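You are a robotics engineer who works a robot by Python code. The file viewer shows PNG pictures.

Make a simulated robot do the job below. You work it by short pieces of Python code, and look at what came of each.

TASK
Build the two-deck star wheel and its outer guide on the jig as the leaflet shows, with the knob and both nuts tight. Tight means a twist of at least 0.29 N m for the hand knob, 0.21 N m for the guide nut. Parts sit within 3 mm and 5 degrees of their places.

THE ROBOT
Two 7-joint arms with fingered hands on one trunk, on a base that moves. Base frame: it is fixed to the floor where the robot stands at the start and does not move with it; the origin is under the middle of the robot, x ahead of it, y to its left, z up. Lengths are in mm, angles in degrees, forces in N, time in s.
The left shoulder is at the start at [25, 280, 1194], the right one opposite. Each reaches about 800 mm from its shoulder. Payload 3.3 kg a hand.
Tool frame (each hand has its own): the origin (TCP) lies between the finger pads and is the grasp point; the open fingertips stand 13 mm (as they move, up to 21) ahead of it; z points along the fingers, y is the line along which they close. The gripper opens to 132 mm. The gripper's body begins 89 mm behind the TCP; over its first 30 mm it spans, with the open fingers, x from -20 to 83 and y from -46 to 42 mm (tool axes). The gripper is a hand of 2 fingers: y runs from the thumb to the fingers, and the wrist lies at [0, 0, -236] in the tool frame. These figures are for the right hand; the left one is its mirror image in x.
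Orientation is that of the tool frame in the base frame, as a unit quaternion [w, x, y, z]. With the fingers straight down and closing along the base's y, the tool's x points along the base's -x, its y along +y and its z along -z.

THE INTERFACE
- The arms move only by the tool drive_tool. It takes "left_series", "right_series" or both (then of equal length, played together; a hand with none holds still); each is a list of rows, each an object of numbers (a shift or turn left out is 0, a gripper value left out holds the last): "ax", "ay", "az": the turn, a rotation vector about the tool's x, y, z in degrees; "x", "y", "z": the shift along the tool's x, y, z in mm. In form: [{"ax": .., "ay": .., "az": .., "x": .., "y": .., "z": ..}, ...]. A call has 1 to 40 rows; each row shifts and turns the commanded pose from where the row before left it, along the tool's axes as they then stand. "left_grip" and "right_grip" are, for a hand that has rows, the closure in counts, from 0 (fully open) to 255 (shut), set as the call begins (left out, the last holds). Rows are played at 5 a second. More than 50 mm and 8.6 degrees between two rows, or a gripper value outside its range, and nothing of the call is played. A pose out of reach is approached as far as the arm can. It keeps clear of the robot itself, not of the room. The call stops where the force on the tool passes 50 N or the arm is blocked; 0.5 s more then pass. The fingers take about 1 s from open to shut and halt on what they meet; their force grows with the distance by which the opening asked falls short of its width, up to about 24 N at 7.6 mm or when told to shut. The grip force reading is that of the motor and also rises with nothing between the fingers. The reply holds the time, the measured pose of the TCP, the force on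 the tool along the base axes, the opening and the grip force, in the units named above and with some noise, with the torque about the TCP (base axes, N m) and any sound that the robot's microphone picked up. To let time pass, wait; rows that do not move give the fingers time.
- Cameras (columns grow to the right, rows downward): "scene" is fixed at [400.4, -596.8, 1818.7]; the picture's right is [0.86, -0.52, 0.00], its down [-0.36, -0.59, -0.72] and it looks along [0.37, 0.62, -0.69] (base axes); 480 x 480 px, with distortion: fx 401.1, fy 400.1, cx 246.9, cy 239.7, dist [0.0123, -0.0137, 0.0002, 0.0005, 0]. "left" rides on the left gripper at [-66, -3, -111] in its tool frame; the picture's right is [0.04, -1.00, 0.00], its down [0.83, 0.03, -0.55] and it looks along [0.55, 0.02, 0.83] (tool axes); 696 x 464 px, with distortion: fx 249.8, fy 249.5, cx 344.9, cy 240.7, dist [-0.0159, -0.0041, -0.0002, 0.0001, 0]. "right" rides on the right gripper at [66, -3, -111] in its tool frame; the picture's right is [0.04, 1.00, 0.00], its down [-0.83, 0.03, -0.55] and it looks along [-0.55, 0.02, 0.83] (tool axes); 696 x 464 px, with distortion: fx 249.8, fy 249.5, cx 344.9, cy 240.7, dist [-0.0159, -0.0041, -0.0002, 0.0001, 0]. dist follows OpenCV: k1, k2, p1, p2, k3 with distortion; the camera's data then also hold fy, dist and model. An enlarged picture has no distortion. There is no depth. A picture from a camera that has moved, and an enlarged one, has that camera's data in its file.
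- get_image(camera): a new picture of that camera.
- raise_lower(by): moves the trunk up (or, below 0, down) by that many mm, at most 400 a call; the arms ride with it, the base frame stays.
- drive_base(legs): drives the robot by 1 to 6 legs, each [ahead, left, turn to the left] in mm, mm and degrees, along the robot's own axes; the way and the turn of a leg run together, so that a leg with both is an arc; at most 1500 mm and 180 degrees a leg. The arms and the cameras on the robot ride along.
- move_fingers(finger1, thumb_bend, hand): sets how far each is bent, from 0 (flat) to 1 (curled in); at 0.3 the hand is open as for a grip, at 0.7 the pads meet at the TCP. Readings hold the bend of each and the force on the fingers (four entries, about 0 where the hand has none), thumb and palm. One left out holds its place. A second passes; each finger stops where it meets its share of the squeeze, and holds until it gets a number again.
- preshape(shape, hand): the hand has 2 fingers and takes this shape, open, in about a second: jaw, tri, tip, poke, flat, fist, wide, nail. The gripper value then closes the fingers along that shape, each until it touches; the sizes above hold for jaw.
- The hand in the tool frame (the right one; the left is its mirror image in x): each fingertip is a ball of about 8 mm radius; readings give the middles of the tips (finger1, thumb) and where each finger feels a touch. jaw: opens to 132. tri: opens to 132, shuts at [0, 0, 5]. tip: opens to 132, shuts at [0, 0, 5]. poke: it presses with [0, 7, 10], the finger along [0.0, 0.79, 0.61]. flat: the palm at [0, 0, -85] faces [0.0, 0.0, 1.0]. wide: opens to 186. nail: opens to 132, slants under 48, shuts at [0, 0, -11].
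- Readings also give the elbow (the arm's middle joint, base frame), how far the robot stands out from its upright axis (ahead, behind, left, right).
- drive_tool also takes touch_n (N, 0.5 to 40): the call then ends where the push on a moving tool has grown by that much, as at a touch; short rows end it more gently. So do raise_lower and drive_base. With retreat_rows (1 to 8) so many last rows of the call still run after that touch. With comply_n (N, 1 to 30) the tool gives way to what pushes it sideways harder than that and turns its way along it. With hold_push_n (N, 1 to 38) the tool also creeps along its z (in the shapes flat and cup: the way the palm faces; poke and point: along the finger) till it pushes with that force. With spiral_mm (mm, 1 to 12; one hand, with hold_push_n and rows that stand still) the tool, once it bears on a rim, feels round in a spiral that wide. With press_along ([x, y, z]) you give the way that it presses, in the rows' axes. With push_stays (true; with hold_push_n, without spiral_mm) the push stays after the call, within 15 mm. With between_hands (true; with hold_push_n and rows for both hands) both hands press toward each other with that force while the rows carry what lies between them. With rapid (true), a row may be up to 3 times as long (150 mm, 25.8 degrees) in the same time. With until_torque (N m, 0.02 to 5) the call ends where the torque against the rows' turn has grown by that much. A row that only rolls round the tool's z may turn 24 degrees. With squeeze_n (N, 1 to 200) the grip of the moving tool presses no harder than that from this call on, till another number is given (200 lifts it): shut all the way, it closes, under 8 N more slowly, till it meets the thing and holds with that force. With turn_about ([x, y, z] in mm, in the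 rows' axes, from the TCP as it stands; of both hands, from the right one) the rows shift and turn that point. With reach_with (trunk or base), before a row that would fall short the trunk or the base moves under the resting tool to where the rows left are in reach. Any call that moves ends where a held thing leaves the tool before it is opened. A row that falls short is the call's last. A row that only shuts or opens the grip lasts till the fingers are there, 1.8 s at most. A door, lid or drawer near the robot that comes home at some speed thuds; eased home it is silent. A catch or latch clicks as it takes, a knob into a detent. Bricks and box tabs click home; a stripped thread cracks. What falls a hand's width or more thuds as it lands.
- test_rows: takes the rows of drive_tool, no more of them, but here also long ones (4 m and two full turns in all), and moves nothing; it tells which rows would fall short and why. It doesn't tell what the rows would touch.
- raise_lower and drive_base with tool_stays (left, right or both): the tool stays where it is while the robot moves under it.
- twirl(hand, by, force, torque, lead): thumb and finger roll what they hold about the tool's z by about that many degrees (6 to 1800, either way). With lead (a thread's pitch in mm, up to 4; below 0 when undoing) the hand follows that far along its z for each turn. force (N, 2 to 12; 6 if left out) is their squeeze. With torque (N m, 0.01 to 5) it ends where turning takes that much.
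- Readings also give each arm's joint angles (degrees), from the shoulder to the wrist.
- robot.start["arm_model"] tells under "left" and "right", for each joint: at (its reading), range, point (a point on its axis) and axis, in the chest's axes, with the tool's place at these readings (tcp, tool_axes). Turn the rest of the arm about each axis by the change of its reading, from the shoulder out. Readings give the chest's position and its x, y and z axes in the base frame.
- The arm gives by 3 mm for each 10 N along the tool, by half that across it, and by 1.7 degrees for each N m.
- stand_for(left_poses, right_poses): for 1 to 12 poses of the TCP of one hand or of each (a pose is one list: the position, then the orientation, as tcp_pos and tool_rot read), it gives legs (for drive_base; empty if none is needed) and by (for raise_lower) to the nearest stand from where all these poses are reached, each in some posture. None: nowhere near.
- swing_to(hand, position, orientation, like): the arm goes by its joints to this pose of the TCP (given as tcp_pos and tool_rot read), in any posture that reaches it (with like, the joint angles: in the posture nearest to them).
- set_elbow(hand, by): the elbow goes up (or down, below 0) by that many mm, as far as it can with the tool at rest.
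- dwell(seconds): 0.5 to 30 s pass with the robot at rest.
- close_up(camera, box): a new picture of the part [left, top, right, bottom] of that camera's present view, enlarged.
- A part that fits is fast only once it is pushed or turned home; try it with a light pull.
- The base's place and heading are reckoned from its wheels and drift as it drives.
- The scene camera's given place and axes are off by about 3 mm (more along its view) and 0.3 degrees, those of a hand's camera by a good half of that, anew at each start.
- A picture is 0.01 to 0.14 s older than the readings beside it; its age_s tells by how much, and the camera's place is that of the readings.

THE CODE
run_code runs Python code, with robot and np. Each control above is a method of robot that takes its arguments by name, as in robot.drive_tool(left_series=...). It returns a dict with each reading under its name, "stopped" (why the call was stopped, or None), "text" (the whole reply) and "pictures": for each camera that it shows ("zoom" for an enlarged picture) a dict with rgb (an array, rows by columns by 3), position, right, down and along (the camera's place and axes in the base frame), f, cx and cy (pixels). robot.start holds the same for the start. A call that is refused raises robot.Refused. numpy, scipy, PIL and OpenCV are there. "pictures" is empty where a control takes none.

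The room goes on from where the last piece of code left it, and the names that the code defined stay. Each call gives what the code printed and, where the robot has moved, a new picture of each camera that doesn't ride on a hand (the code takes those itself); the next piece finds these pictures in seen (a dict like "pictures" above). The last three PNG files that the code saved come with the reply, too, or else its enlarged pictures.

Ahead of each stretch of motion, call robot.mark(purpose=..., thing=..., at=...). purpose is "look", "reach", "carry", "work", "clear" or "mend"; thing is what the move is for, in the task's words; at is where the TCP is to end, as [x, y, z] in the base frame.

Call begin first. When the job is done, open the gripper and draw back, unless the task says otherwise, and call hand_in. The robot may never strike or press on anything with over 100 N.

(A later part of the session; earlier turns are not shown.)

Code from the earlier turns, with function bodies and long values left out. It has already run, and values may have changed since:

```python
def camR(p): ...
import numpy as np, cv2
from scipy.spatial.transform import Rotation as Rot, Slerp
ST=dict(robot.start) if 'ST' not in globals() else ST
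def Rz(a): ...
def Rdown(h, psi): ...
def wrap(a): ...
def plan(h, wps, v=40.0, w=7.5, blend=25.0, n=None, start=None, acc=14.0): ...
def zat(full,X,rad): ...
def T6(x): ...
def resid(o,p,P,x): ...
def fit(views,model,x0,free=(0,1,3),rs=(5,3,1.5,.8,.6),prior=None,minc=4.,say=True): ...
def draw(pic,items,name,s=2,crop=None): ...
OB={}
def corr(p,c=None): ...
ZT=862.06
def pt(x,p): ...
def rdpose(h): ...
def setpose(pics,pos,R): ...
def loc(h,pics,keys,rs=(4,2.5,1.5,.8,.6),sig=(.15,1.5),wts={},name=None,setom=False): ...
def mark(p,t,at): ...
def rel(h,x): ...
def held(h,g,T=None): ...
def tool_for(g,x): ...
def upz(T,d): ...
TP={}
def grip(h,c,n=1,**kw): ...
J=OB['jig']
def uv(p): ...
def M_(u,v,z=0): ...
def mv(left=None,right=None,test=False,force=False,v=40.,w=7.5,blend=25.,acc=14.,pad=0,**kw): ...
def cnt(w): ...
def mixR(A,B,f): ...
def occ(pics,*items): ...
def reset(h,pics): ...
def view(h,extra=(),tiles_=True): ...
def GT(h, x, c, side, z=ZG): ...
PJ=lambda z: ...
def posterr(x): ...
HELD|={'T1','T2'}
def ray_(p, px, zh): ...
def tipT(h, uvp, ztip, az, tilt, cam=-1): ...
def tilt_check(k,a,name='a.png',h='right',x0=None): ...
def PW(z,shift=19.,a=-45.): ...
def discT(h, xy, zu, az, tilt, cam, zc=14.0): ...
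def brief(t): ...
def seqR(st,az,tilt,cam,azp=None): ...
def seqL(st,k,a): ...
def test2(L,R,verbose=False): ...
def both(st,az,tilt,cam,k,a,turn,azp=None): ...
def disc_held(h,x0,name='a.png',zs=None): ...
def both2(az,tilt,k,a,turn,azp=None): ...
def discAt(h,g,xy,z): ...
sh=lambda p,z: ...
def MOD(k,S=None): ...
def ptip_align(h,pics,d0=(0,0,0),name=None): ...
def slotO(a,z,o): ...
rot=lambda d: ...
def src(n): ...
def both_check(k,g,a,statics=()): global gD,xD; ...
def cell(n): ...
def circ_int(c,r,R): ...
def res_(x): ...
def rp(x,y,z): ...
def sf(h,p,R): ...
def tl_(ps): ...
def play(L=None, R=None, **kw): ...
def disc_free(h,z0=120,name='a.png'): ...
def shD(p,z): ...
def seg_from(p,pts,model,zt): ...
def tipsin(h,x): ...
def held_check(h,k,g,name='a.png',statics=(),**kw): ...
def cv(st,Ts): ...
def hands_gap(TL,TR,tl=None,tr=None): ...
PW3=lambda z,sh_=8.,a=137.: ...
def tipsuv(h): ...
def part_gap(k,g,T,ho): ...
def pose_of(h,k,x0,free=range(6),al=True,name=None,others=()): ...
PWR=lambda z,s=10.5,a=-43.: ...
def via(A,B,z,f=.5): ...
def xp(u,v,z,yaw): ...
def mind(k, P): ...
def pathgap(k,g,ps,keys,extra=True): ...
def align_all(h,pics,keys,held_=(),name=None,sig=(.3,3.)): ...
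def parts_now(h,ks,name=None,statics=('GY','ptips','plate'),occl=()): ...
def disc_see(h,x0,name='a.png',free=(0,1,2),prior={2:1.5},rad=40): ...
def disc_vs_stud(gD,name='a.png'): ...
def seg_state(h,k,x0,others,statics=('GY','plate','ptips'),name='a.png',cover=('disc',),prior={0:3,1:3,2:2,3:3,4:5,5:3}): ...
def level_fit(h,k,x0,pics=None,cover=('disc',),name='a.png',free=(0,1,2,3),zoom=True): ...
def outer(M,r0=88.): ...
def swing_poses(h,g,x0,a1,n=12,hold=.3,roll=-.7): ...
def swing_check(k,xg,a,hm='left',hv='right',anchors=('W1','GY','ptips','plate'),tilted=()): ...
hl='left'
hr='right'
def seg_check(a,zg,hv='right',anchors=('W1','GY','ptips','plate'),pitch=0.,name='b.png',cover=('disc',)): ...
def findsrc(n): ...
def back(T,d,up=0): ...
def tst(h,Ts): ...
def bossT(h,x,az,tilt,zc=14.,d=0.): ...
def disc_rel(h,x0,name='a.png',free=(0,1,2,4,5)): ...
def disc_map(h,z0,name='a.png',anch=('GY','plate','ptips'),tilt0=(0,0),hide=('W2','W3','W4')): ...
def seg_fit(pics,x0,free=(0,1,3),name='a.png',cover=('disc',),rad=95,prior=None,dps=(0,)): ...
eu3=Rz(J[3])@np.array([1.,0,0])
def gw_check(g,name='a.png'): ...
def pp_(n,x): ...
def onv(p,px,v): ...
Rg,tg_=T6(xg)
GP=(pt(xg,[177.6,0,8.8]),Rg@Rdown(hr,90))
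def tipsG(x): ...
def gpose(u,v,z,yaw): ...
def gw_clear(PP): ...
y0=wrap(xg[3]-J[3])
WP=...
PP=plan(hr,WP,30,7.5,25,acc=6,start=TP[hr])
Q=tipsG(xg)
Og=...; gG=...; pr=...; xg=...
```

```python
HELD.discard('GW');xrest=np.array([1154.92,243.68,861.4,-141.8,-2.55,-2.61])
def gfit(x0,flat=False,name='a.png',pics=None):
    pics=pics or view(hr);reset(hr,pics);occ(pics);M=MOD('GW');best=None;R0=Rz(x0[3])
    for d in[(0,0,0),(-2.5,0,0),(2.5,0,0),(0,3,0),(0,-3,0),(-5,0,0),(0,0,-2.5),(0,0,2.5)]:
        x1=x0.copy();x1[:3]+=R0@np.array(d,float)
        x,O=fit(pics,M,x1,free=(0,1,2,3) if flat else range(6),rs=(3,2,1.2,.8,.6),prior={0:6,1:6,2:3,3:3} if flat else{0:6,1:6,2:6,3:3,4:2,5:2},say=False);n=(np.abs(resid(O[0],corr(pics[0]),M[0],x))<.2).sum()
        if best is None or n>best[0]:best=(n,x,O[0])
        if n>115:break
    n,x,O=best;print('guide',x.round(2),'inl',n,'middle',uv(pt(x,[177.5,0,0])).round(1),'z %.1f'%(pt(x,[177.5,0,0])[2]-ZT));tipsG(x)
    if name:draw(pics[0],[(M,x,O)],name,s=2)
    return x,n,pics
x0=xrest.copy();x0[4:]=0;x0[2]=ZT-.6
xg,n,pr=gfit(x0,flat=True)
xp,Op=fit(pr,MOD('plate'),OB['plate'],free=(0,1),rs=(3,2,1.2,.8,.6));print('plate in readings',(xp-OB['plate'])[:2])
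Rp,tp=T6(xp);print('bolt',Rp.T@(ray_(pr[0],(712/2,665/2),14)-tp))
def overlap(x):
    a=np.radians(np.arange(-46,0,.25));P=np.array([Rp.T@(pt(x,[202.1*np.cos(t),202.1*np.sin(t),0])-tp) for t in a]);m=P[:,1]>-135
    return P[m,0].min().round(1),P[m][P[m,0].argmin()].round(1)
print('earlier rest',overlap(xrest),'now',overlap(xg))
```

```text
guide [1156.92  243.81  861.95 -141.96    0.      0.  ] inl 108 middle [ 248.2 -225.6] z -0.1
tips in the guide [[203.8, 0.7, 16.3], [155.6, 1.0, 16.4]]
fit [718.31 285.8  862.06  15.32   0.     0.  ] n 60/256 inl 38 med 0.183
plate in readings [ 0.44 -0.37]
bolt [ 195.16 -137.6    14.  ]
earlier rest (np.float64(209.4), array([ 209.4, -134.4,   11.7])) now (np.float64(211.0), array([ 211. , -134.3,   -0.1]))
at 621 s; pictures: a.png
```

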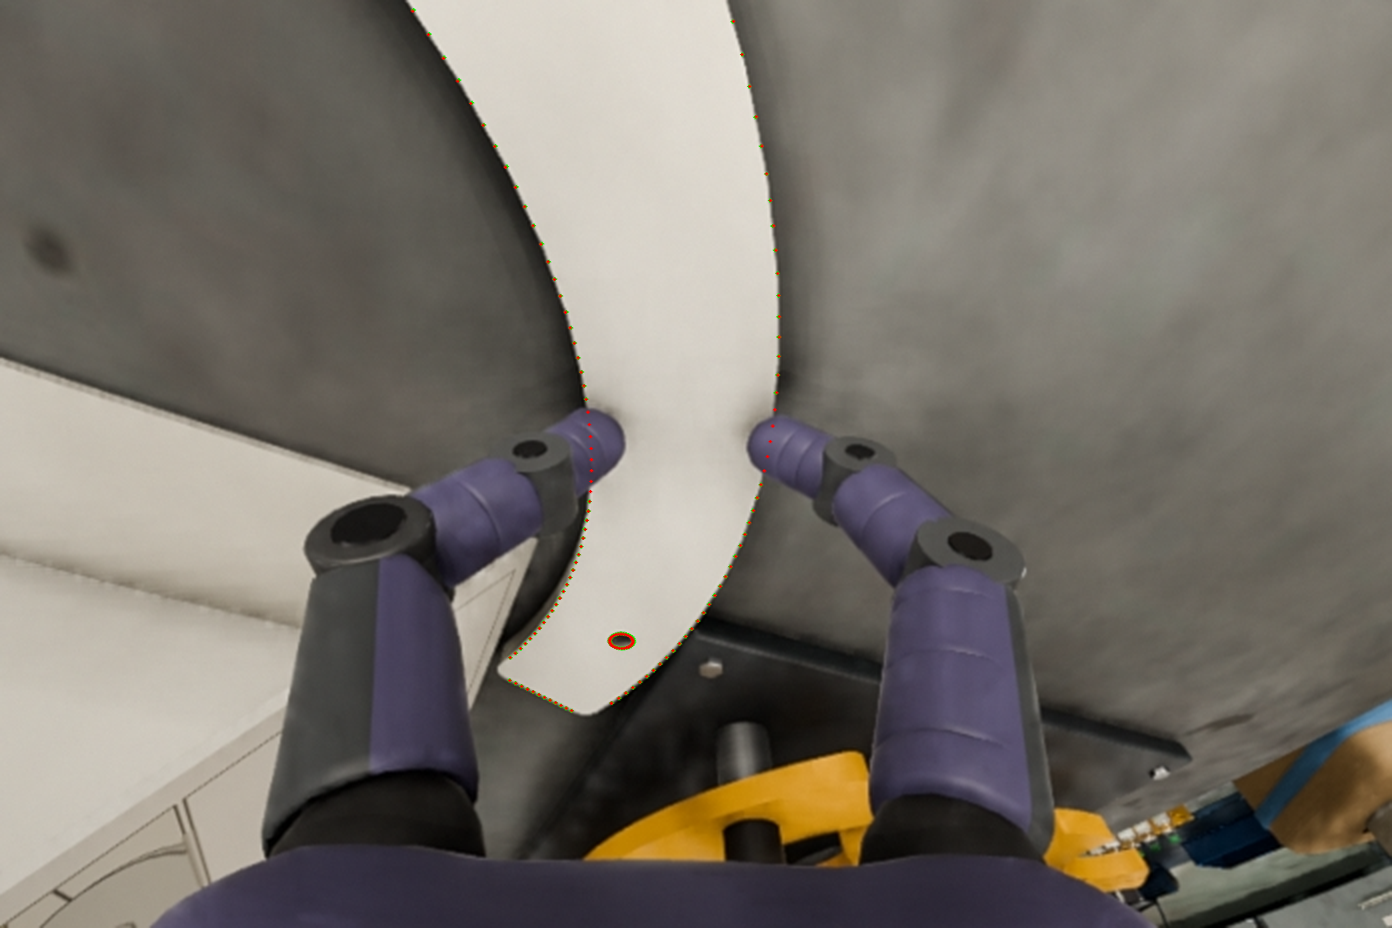

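```python
OB['GW']=xg.copy();GP=GT(hr,xg,'W',1,z=12.6)
mark('mend','white guide',GP[0])
r=grip(hr,cnt(60),n=1);TP[hr]=rdpose(hr)
r=mv(right=[upz(GP,-.8)],v=4,acc=3)
r=grip(hr,255,n=6,hold_push_n=6)
xg,n,pr=gfit(xg,flat=True);gG=rel(hr,xg)
```

```text
t 622.2 stopped: None
right [1017.81  134.35  881.1 ] psi -52.1 F [0.4, -0.3, -0.6] T [0.01, 0.03, 0.02] w 60.7 gf 0.0 tips [[-0.3, 38.3, 5.7], [-0.2, -39.9, 4.5]] ff [0.1, 0.0] q [90, 49, -125, 72, -55, 14, -40]
  > left_mean force: [0.02, 0.29, 0.05]
  > right_mean force: [-0.28, -0.14, 1.59]
  > right joints allow a turn about the tool's z of: [230.0, -140.0]
  > stops so far: 1, the hardest at 53 N
4 rows t 623.2 stopped: None
right [1016.81  133.97  874.1 ] psi -51.9 F [0.7, 0.6, 2.7] T [-0.07, 0.09, -0.06] w 60.6 gf 0.1 tips [[-0.1, 37.5, 5.4], [0.0, -38.8, 5.3]] ff [3.3, 0.0] q [89, 49, -125, 75, -54, 7, -37]
  > right_touch: [[-1.4, 38.4, 13.9], -]
  > right joints allow a turn about the tool's z of: [230.0, -140.0]
  > stops so far: 1, the hardest at 53 N
t 625.4 stopped: None
right [1017.61  134.15  873.6 ] psi -51.9 F [0.1, -2.2, 5.4] T [-0.09, 0.13, -0.03] w 44.7 gf 24.2 tips [[-0.3, 30.5, 4.4], [-0.1, -29.4, 4.0]] ff [26.9, 22.8] q [89, 48, -125, 75, -54, 8, -38]
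  > left_mean force: [-0.08, -0.02, 0.13]
  > right_mean force: [-0.56, -1.06, 5.15]
  > right_touch: [[0.5, 25.9, 6.1], [-0.6, -23.8, 4.1]]
  > right joints allow a turn about the tool's z of: [230.0, -140.0]
  > stops so far: 1, the hardest at 53 N
guide [1157.26  243.05  862.23 -142.46    0.      0.  ] inl 129 middle [ 247.7 -224.9] z 0.2
tips in the guide [[208.3, 1.1, 8.0], [148.4, 0.7, 8.3]]
at 625 s; pictures: scene, a.png
```

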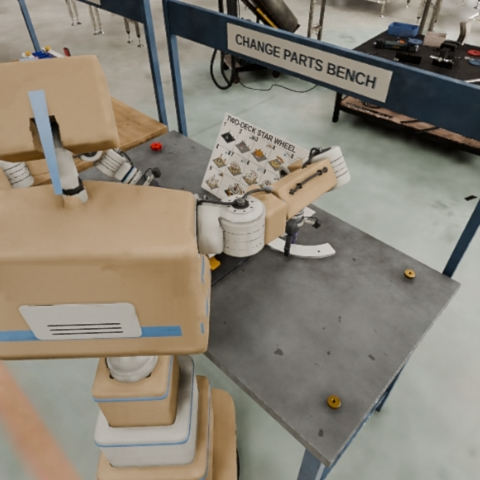

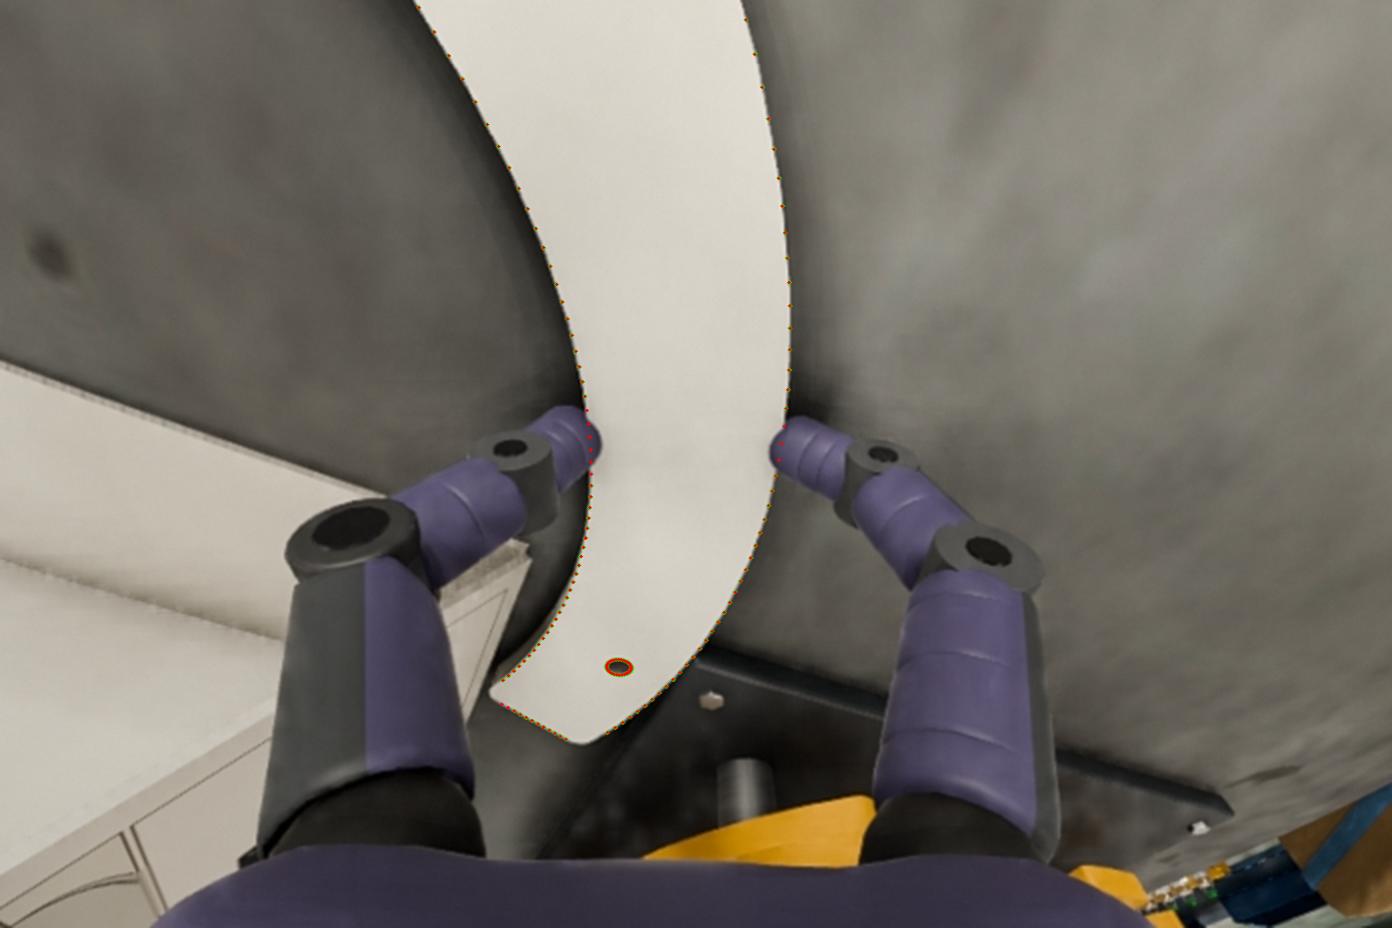

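```python
xr_=xrest.copy();xr_[:3]+=-5.*eu3+[0,0,.6];xr_[:3]+=pt(xr_,[177.5,0,0])*0;Tr=tool_for(gG,xr_)
xa=xrest.copy();xa[4:]*=.5;xa[:3]+=pt(xrest,[177.5,0,0])-pt(xa,[177.5,0,0])+1.8*eu3+[0,0,7.];Ta=tool_for(gG,xa)
PP=[upz((TP[hr][0]+.5*eu3,TP[hr][1]),3),upz((TP[hr][0]+.7*eu3,mixR(TP[hr][1],Ta[1],.5)),9),Ta,upz((Ta[0]*.5+Tr[0]*.5,mixR(Ta[1],Tr[1],.5)),3),upz(Tr,4),upz(Tr,1.5),Tr]
r=play(None,PP)
xg,n,pr=gfit(held(hr,gG));print(overlap(xg))
```

```text
t 627.1 stopped: None
left [ 704.47  296.11 1044.3 ] psi -39.6 F [0.6, -0.3, -0.5] T [-0.01, 0.02, 0.0] w 57.1 gf 0.1 tips [[-0.8, 36.3, 5.0], [-0.2, -37.0, 4.5]] ff [0.0, 0.1] q [77, 6, -81, 72, -55, 16, 144]
right [1014.54  130.61  881.6 ] psi -51.2 F [0.5, -2.0, 5.0] T [0.03, -0.03, 0.0] w 44.5 gf 23.6 tips [[-0.3, 30.5, 4.4], [-0.1, -29.4, 4.0]] ff [23.5, 22.1] q [90, 50, -125, 74, -55, 12, -41]
  > right_touch: [[-0.2, 26.6, 3.9], [0.2, -22.9, 3.8]]
  > right joints allow a turn about the tool's z of: [230.0, -140.0]
  > stops so far: 1, the hardest at 53 N
guide [1151.4   242.09  864.72 -141.61   -1.77   -2.68] inl 129 middle [ 242.9 -226.7] z 8.1
tips in the guide [[208.1, 1.2, 7.7], [148.2, 0.8, 7.5]]
(np.float64(205.5), array([ 205.5, -134.9,   12.7]))
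at 627 s; pictures: scene, a.png
```

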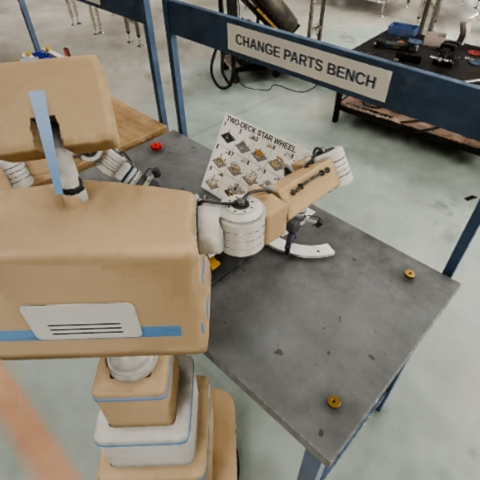

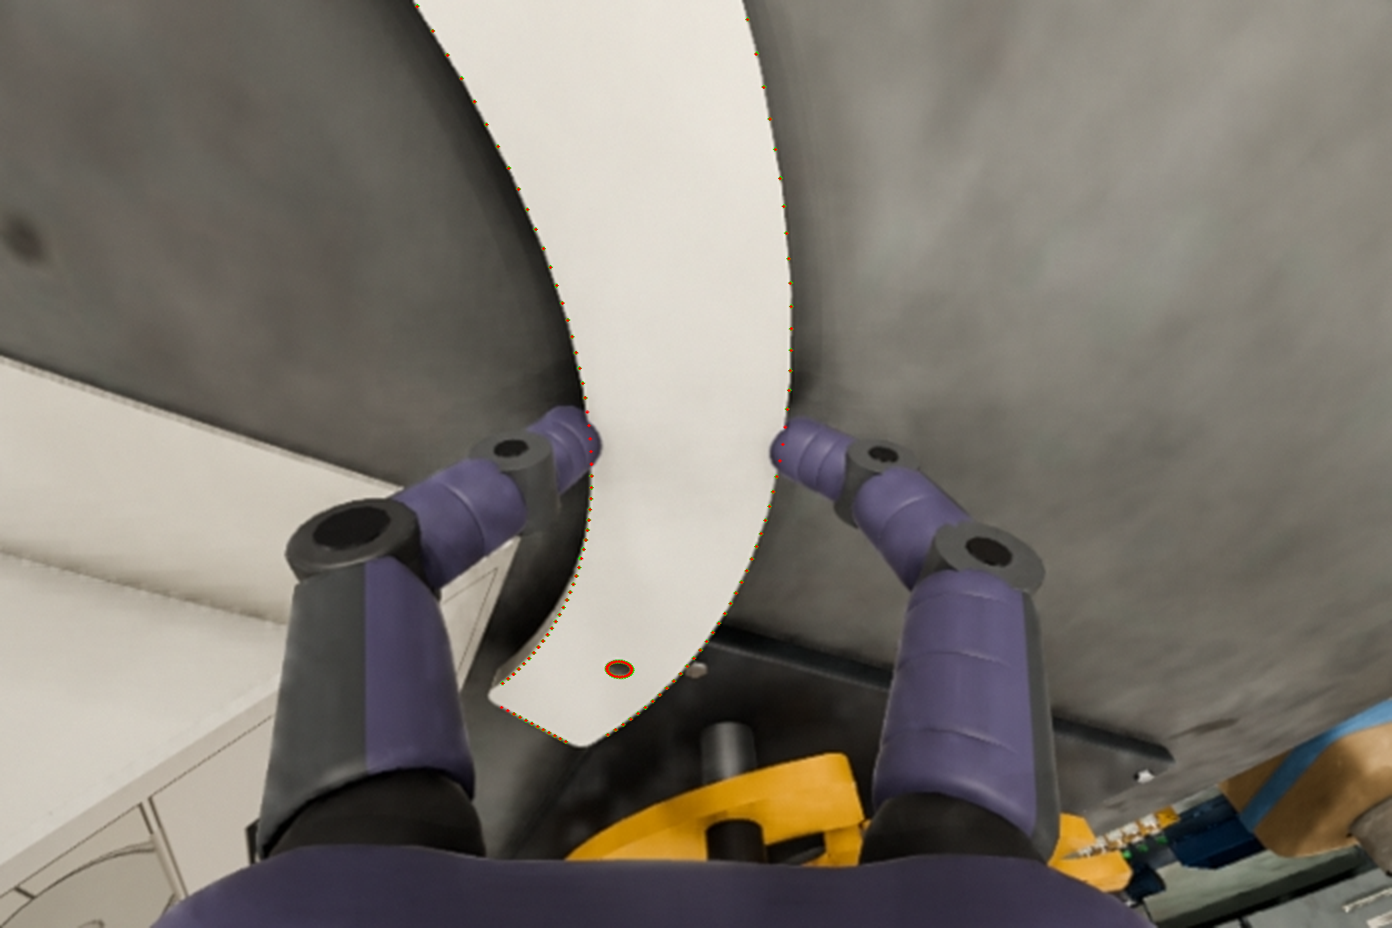

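```python
r=grip(hr,cnt(57),n=2)
xg,n,pr=gfit(xg);print(overlap(xg))
```

```text
t 629.0 stopped: None
right [1013.36  131.53  880.7 ] psi -51.2 F [0.3, 0.0, 0.6] T [0.0, 0.01, -0.02] w 57.6 gf 0.0 tips [[-0.6, 37.3, 5.1], [0.2, -37.2, 3.6]] ff [0.1, 0.0] q [90, 50, -125, 74, -55, 12, -41]
  > left_mean force: [0.12, -0.37, -0.07]
  > right_mean force: [-0.07, -0.16, 0.27]
  > right joints allow a turn about the tool's z of: [230.0, -140.0]
  > stops so far: 1, the hardest at 53 N
guide [1151.24  243.24  860.72 -141.62   -2.67   -2.7 ] inl 137 middle [ 243.1 -225.5] z 6.9
tips in the guide [[215.5, 1.1, 6.8], [141.0, 1.1, 8.7]]
(np.float64(205.7), array([ 205.7, -134.5,   11.5]))
at 629 s; pictures: scene, a.png
```

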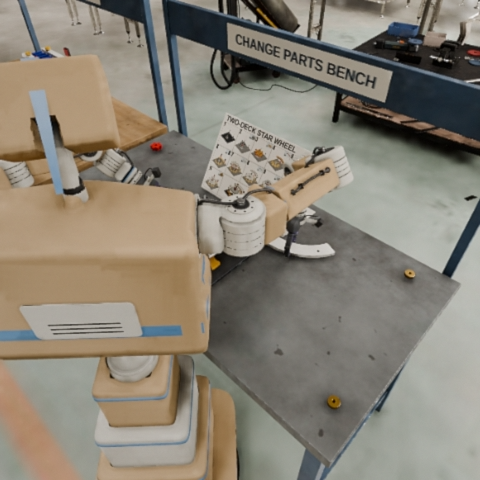

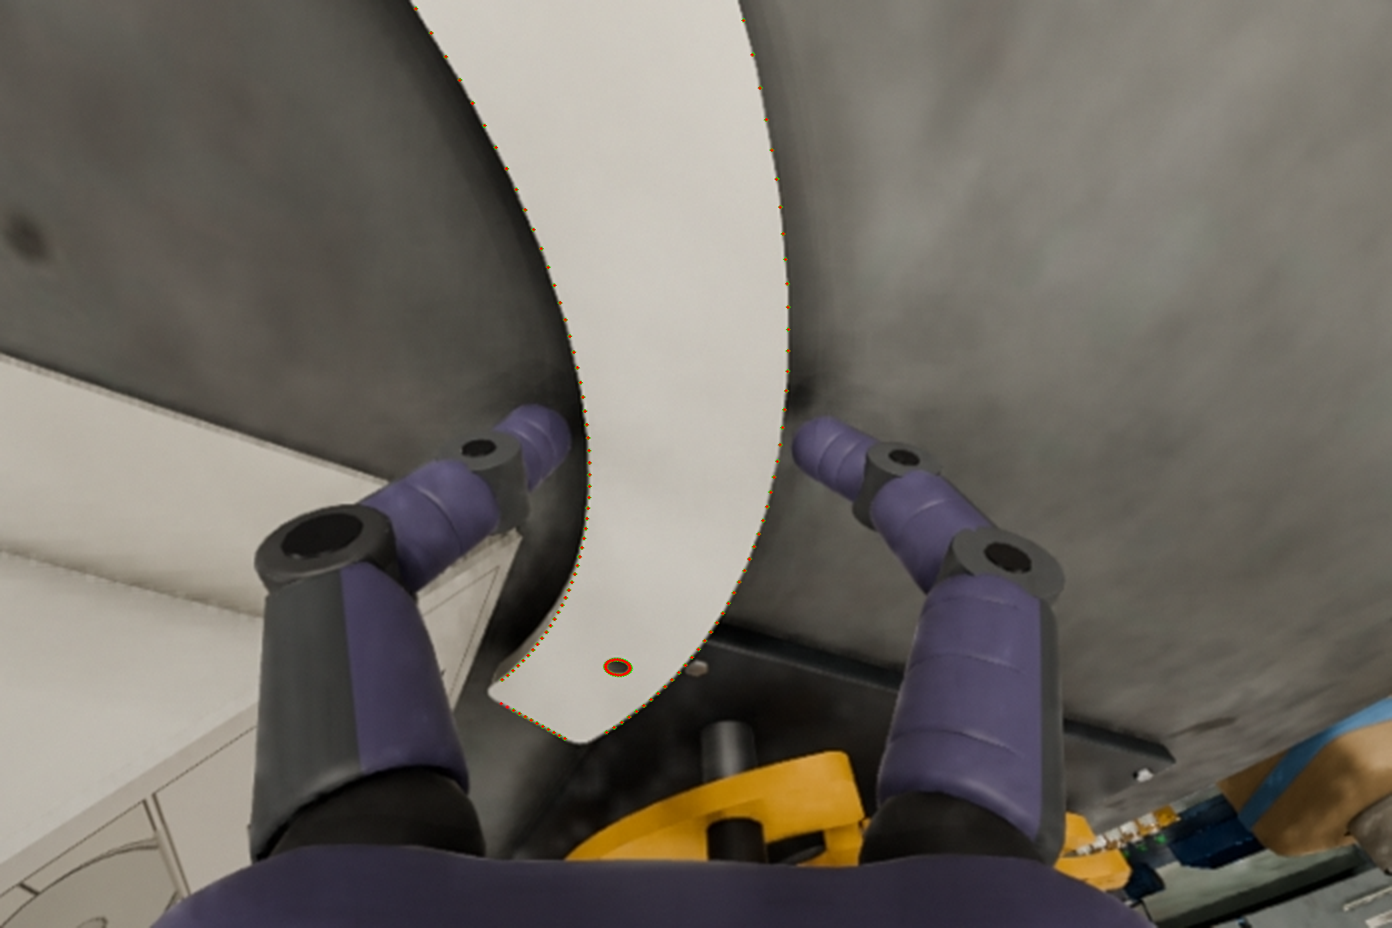

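```python
Rg,tg_=T6(xg);GP=(pt(xg,[178.,.6,9.4]),Rg@Rdown(hr,90));print(GP[0]-TP[hr][0])
r=play(None,[(GP[0]*.5+TP[hr][0]*.5,GP[1]),GP,GP])
xg,n,pr=gfit(xg)
```

```text
[-0.45  0.7  -2.68]
t 629.7 stopped: None
left [ 704.88  296.41 1044.1 ] psi -39.7 F [0.1, 0.5, 0.8] T [0.04, -0.01, -0.01] w 57.1 gf 0.0 tips [[-0.8, 36.3, 5.0], [-0.2, -37.0, 4.5]] ff [0.1, 0.0] q [77, 6, -81, 72, -55, 16, 144]
right [1012.64  130.65  876.4 ] psi -51.7 F [0.5, -0.5, 0.1] T [-0.02, 0.02, -0.02] w 57.6 gf 0.0 tips [[-0.6, 37.3, 5.1], [0.2, -37.2, 3.6]] ff [0.0, 0.0] q [89, 50, -125, 74, -55, 12, -40]
  > right joints allow a turn about the tool's z of: [230.0, -140.0]
  > stops so far: 1, the hardest at 53 N
guide [1151.43  242.36  860.85 -141.58   -2.61   -2.48] inl 134 middle [ 243.1 -226.5] z 6.9
tips in the guide [[216.7, 0.3, 1.8], [142.2, 0.9, 3.5]]
at 630 s; pictures: scene, a.png
```

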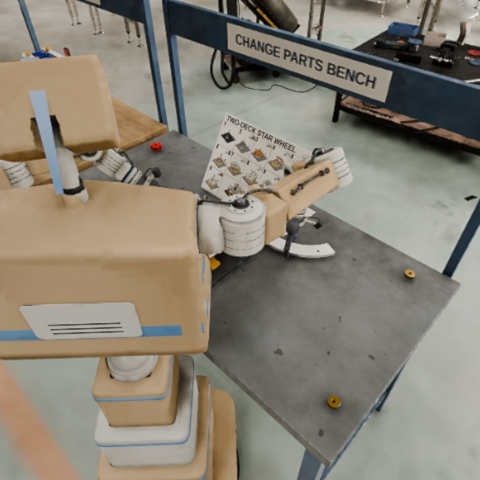

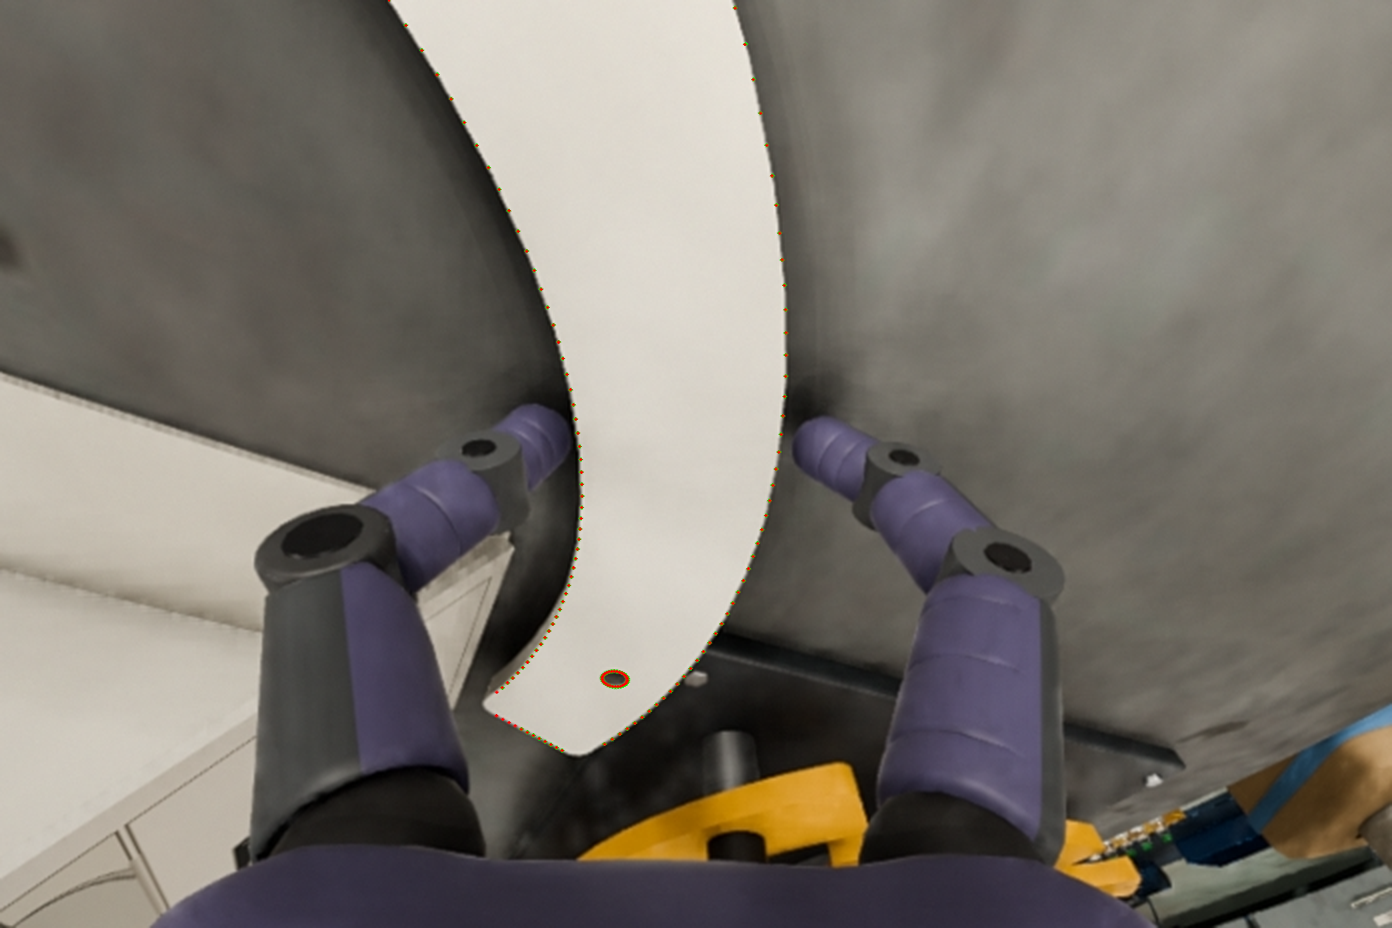

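```python
p0,R0=TP[hr];d=np.array([0,0,1.8])-Rg[:,0]*.8
r=play(None,[(p0+d,R0)]*2)
xg,n,pr=gfit(xg)
```

```text
t 630.2 stopped: None
left [ 704.88  296.41 1044.1 ] psi -39.7 F [-0.4, 0.3, -0.6] T [0.03, -0.03, 0.04] w 57.1 gf 0.2 tips [[-0.8, 36.3, 5.0], [-0.2, -37.0, 4.5]] ff [0.1, 0.0] q [77, 6, -81, 72, -55, 16, 144]
right [1013.67  131.93  878.  ] psi -51.7 F [-0.6, -0.5, 0.8] T [0.01, -0.03, 0.04] w 57.6 gf 0.1 tips [[-0.6, 37.3, 5.1], [0.2, -37.2, 3.6]] ff [0.0, 0.0] q [89, 49, -125, 74, -55, 12, -40]
  > right joints allow a turn about the tool's z of: [230.0, -140.0]
  > stops so far: 1, the hardest at 53 N
guide [1151.84  243.83  861.66 -141.53   -2.64   -2.55] inl 135 middle [ 244.  -225.3] z 7.8
tips in the guide [[216.3, 0.1, 2.7], [141.8, 0.7, 4.5]]
at 630 s; pictures: scene, a.png
```

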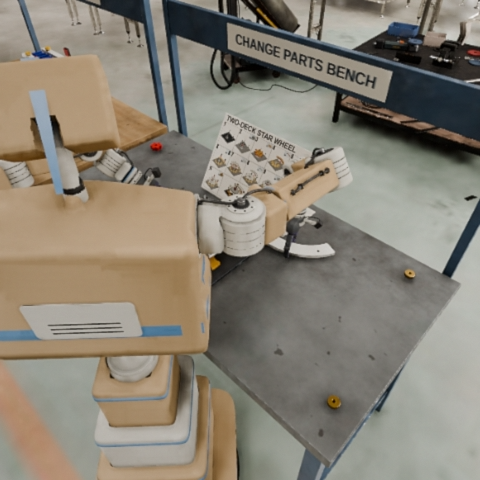

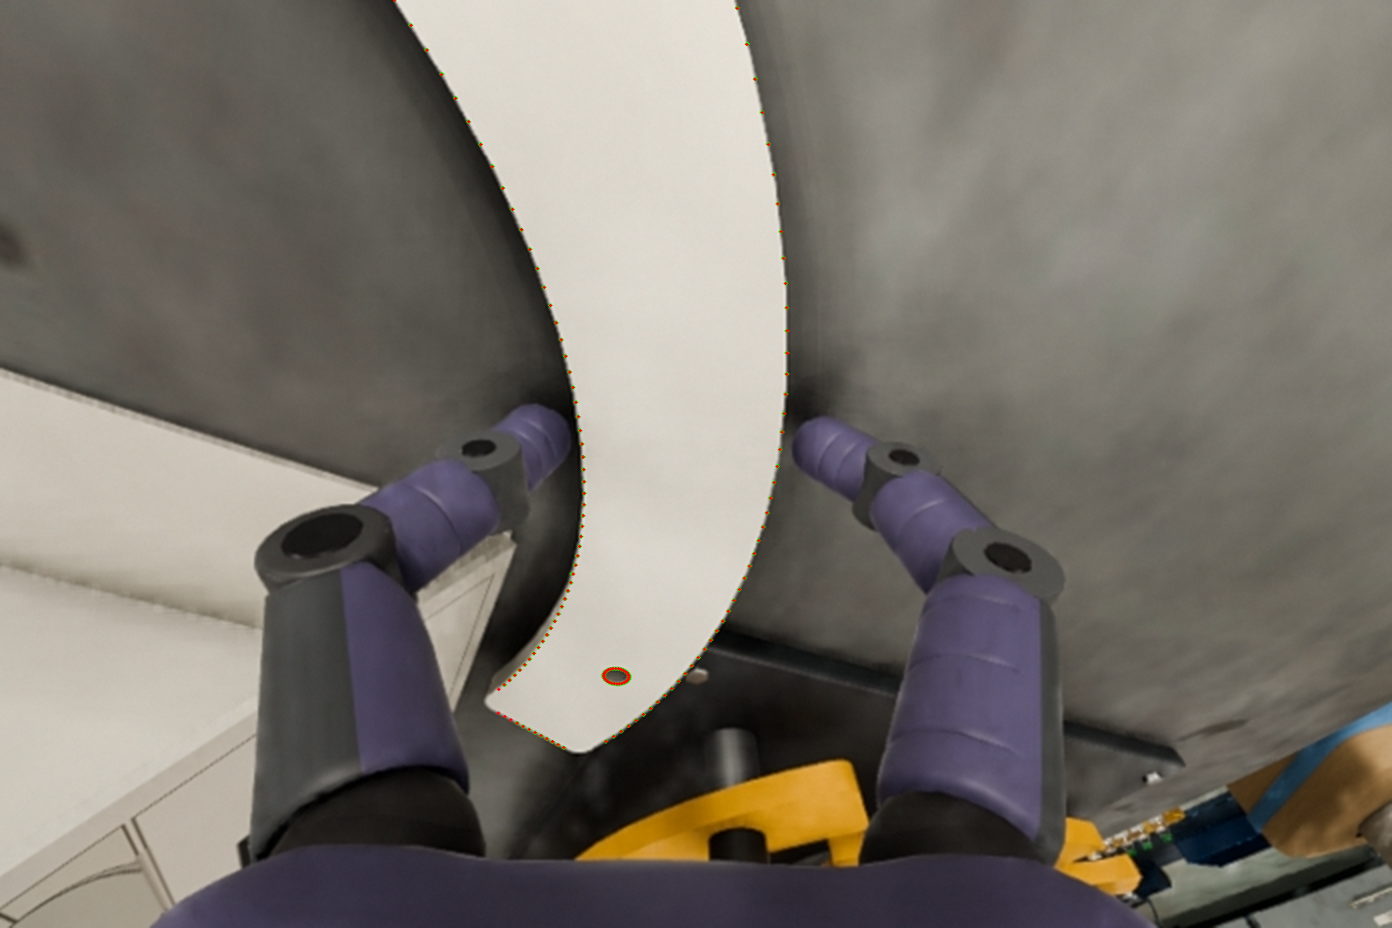

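```python
r=grip(hr,255,n=6)
xg,n,pr=gfit(xg);gG=rel(hr,xg);HELD.add('GW');y0=wrap(xg[3]-J[3])
for ya,yb in((-42,-22),(-50,-30),(-55,-35)):
    WA=[upz(TP[hr],9),gpose(236,-275,21,y0),gpose(215,-335,22,y0+22),gpose(195,-350,24,y0+65),gpose(185,-340,34,ya)]
    WB=[gpose(180,-300,132,ya+4),gpose(178,-150,141,yb),gpose(177.5,-20,139,-3),gpose(177.5,0,126,0),gpose(177.5,0,100,0)]
    print(ya,yb,tst(hr,WA+WB))
```

```text
t 632.4 stopped: None
right [1013.77  131.93  877.7 ] psi -51.7 F [-0.1, 0.5, 0.7] T [0.02, -0.02, 0.04] w 44.1 gf 23.7 tips [[0.0, 29.3, 5.4], [-0.2, -29.4, 4.4]] ff [22.6, 22.7] q [89, 49, -125, 74, -55, 12, -40]
  > left_mean force: [-0.25, 0.02, 0.06]
  > right_mean force: [0.14, 0.09, -0.1]
  > right_touch: [[0.2, 25.8, 4.8], [0.2, -23.9, 4.1]]
  > right joints allow a turn about the tool's z of: [230.0, -140.0]
  > stops so far: 1, the hardest at 53 N
guide [1151.07  244.53  861.5  -141.18   -2.68   -2.55] inl 126 middle [ 243.9 -225.5] z 7.7
tips in the guide [[208.0, 0.5, 2.2], [149.3, 0.5, 3.5]]
-42 -22 every row is in reach
-50 -30 every row is in reach
-55 -35 every row is in reach
at 632 s; pictures: scene, a.png
```

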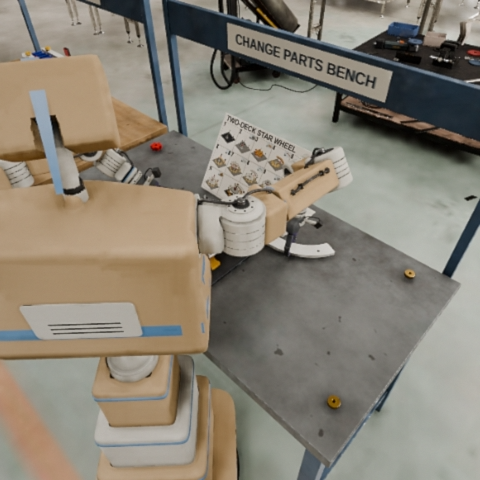

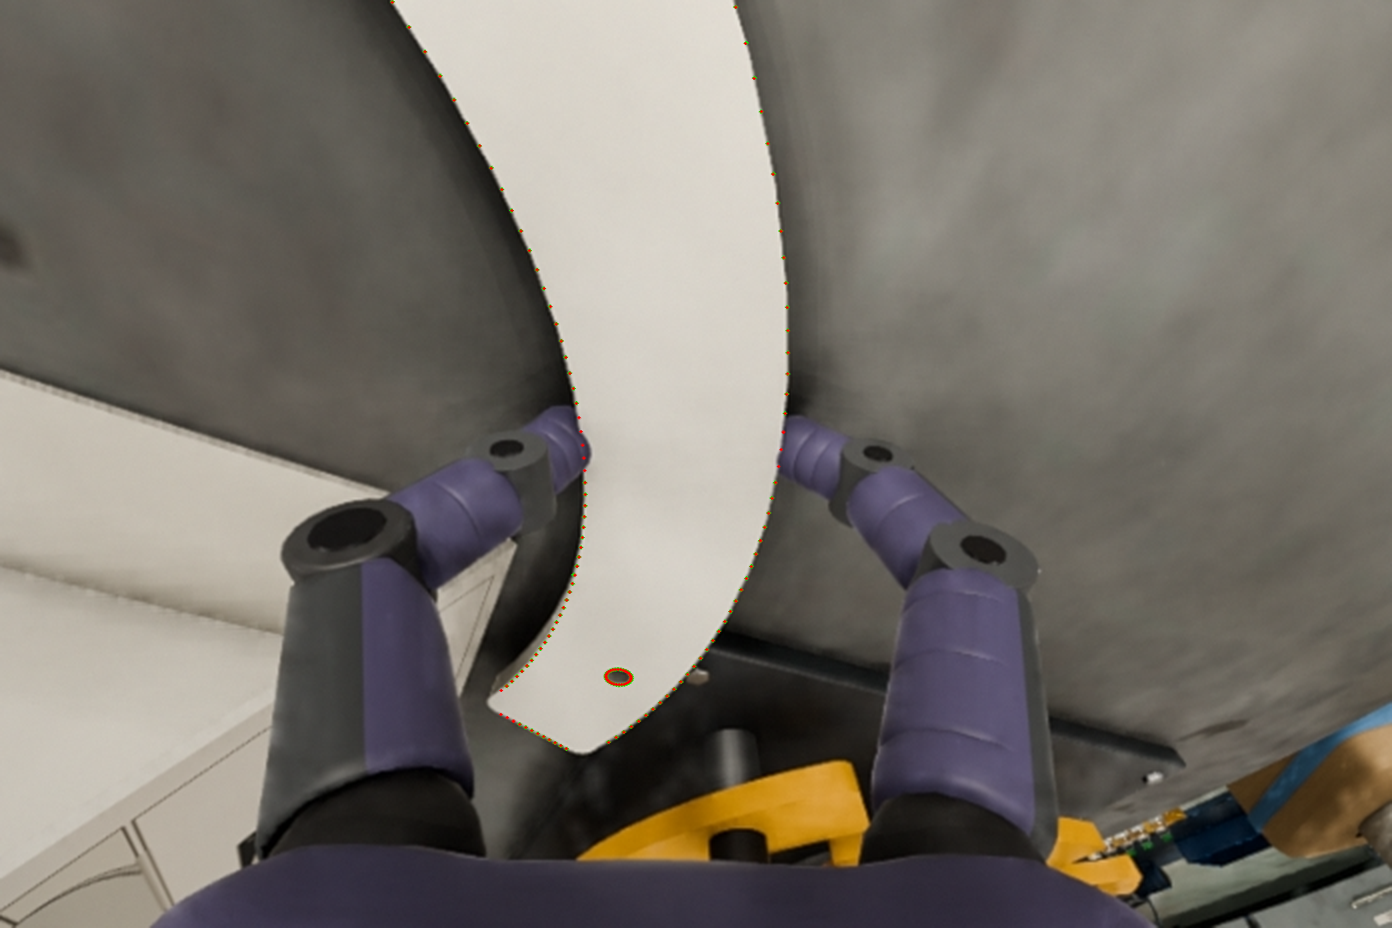

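```python
WA=[upz(TP[hr],9),gpose(236,-275,21,y0),gpose(215,-335,22,y0+22),gpose(195,-350,24,y0+65),gpose(185,-340,30,-45)]
PP=plan(hr,WA,30,7.5,25,acc=6,start=TP[hr]);gw_clear(PP[::2])
mark('mend','white guide',WA[-1][0])
r=mv(right=WA,v=30,acc=6)
TP_=TP[hr];pr=view(hr);reset(hr,pr)
xg,n,pr=gfit(held(hr,gG),pics=pr);g2=rel(hr,xg);print('change in the hand',(g2[1]-gG[1]).round(2),np.degrees(Rot.from_matrix(g2[0]@gG[0].T).as_rotvec()).round(2))
```

```text
(low, plate, leaflet, posts, wheel, nut)
[(1, 11, 16, 43, 27, 226), (12, 14, 22, 45, 27, 211), (21, 17, 38, 58, 26, 179), (21, 59, 87, 90, 36, 165), (22, 86, 128, 118, 61, 177), (23, 111, 149, 149, 87, 203), (23, 142, 123, 186, 124, 228), (25, 155, 92, 200, 153, 252), (27, 121, 70, 165, 127, 270), (29, 94, 57, 137, 99, 278), (29, 84, 54, 125, 85, 281)]
22 rows t 637.1 stopped: None
right [988.02   5.88 901.1 ] psi 59.8 F [0.1, 0.0, -1.6] T [0.03, -0.02, 0.02] w 44.1 gf 23.8 tips [[0.0, 29.3, 5.4], [-0.2, -29.4, 4.4]] ff [22.5, 22.7] q [96, 76, -124, 106, -62, -6, -151]
  > right_touch: [[0.0, 24.5, 4.5], [0.0, -23.8, 4.2]]
  > right joints allow a turn about the tool's z of: [320.0, -20.0]
  > stops so far: 1, the hardest at 53 N
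guide [833.01  95.28 893.51 -29.91   0.08  -0.5 ] inl 130 middle [ 185.2 -340.7] z 31.2
tips in the guide [[208.0, 0.3, 2.4], [149.3, 0.6, 3.6]]
change in the hand [-0.6   0.02  0.09] [ 0.02 -0.22 -0.2 ]
at 637 s; pictures: scene, a.png
```

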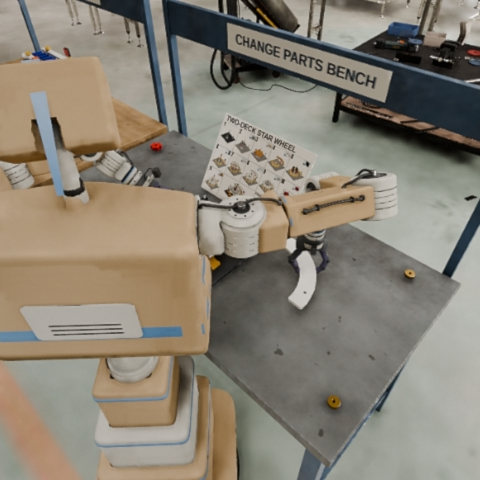

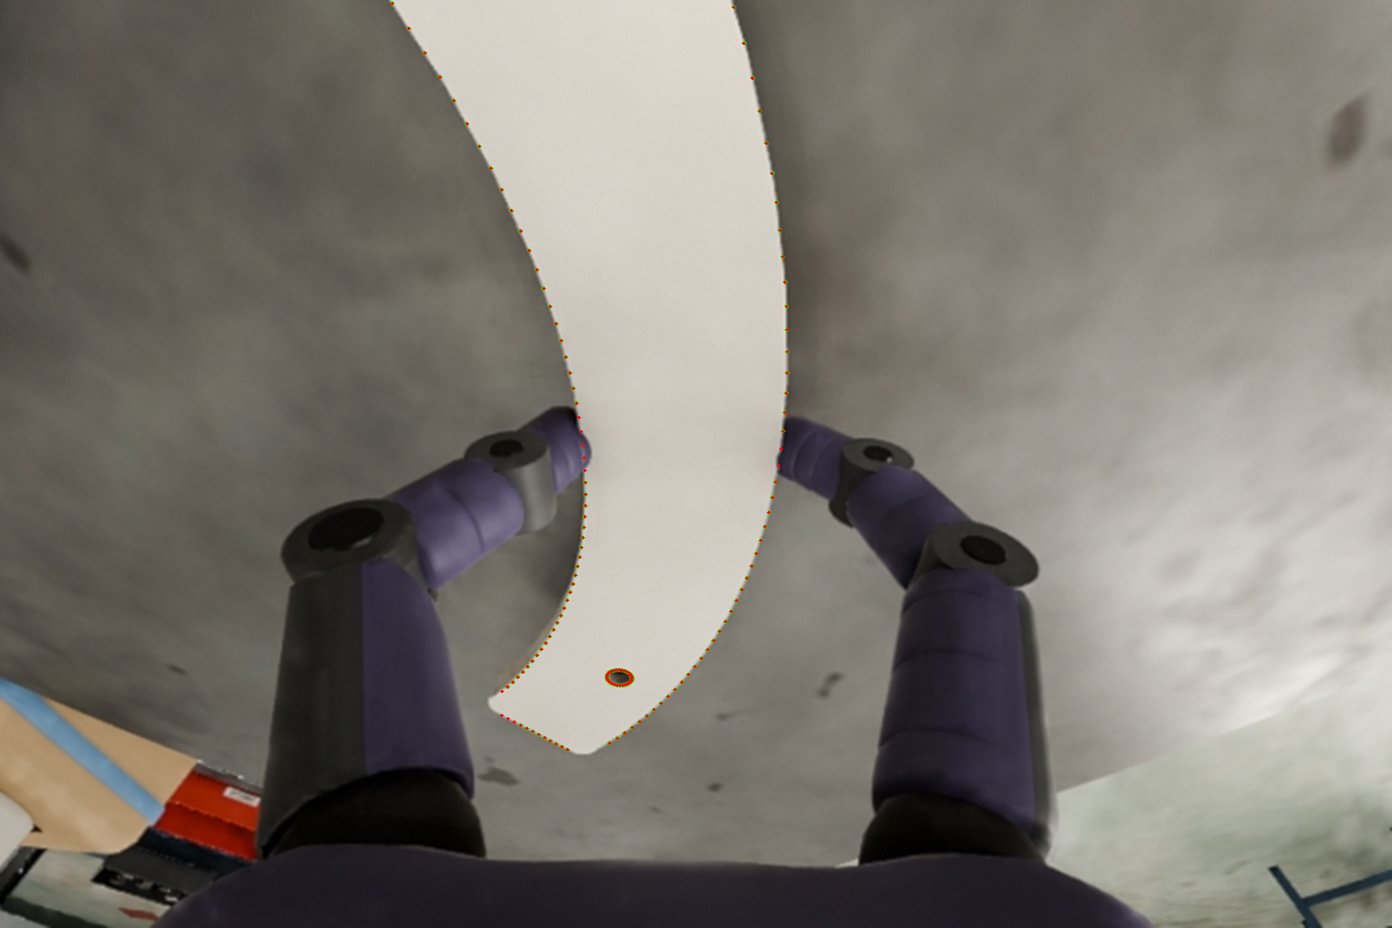

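```python
gG=g2
WB=[gpose(181,-310,132,-41),gpose(178,-150,143,-22),gpose(177.5,-15,140,-2),gpose(177.5,0,125,0)]
PP=plan(hr,WB,32,7.5,25,acc=6,start=TP[hr]);gw_clear(PP[::2]);print(min(hands_gap(TP[hl],T_) for T_ in PP),min(part_gap('GW',gG,T_,hl) for T_ in PP))
mark('carry','white guide',tool_for(gG,PJ(100))[0])
r=mv(right=WB,v=32,acc=6)
def gw_check(g,name='a.png'):
    pr=view(hr);reset(hr,pr);x,n,pr=gfit(held(hr,g),pics=pr,name=None);g=rel(hr,x)
    occ(pr,('GW',x),('disc',OB['disc']),*[(k,OB[k]) for k in('W1','W2','W3','W4')]);loc(hr,pr,['GY','plate','W2','W1','W3','disc'],rs=(4,3,2,1.2,.8,.6),sig=(.3,3.));x=held(hr,g);er_=posterr(x)
    draw(pr[0],[(MOD('GW'),x),(MOD('GY'),OB['GY']),(MOD('plate'),OB['plate']),(outer(MOD('W2')),OB['W2'])],'b.png',s=2)
    pl=view(hl);reset(hl,pl);occ(pl,('GW',x),('disc',OB['disc']),*[(k,OB[k]) for k in('W1','W2','W3','W4')]);loc(hl,pl,['GY','plate','ptips','disc'],rs=(4,3,2,1.2,.8,.6),sig=(.3,3.));occ(pl)
    z=zat(pl[0],pt(x,[160,0,5]),150);setpose([z],pl[0]['position'],camR(pl[0]));z['caps']=pl[0]['caps'];occ([z])
    xl,Ol=fit([z],MOD('GW'),x,free=(0,1,2,3,5),rs=(3,2,1.2,.8,.5),minc=2.5,prior={0:5,1:5,2:.7,5:.7});print('left cam',end=' ');el_=posterr(xl);draw(z,[(MOD('GW'),xl,Ol[0]),(MOD('ptips'),OB['ptips'])],name,s=2)
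    return x,g,pr,xl,pl
OB['disc']=np.r_[OB['posts'][:2],ZT+110,0,0,0]
xg,gG,pr,xgl,pl=gw_check(gG)
```

```text
(low, plate, leaflet, posts, wheel, nut)
[(32, 83, 55, 124, 84, 282), (54, 85, 59, 116, 77, 289), (99, 105, 75, 101, 79, 308), (133, 123, 93, 63, 88, 344), (138, 127, 107, 23, 74, 385), (142, 131, 119, 25, 43, 423), (141, 130, 126, 24, 28, 455), (140, 129, 130, 23, 27, 483), (132, 121, 127, 15, 25, 499), (125, 114, 123, 8, 24, 502)]
76.13971389192396 98.32204090100043
19 rows t 642.0 stopped: None
right [888.61 333.89 996.6 ] psi 105.4 F [0.4, 0.4, -2.3] T [0.04, 0.0, 0.0] w 44.1 gf 24.0 tips [[0.0, 29.3, 5.4], [-0.2, -29.4, 4.4]] ff [22.4, 22.5] q [104, 9, -134, 57, -59, 33, -172]
  > right_touch: [[0.2, 25.4, 4.4], [-0.3, -24.2, 4.2]]
  > right joints allow a turn about the tool's z of: [360.0, -10.0]
  > stops so far: 1, the hardest at 53 N
guide [716.45 284.43 989.13  15.83   0.1    0.34] inl 128 middle [175.4   0.2] z 126.8
tips in the guide [[207.9, 0.3, 2.4], [149.2, 0.6, 3.6]]
loc right [887.98 338.61 997.21] psi 105.75 lean [-0.28  0.42] | -readings [-0.2   4.99  0.49] [-0.21 -0.17  0.47] | -planned [-0.2   4.99  0.49] | {'GY': (2, 0.64), 'plate': (13, 0.13), 'W2': (59, 0.06), 'W1': (27, 0.26), 'W3': (29, 0.2), 'disc': (65, 0.59)}
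holes (u,v,height): left [ -2.28   4.79 127.38] right [  0.71   4.81 127.11]
loc left [ 704.75  297.28 1045.74] psi -39.41 lean [ 32.42 -28.06] | -readings [-0.2   0.38  1.32] [-0.12  0.07  0.16] | -planned [-0.2   0.38  1.32] | {'GY': (79, 0.06), 'plate': (42, 0.26), 'ptips': (0, None), 'disc': (86, 0.28)}
fit [716.63 287.9  990.28  16.03  -0.01   0.31] n 205/204 inl 130 med 0.146
left cam holes (u,v,height): left [ -1.91   3.99 128.72] right [  0.23   4.   127.74]
at 642 s; pictures: scene, b.png, a.png
```

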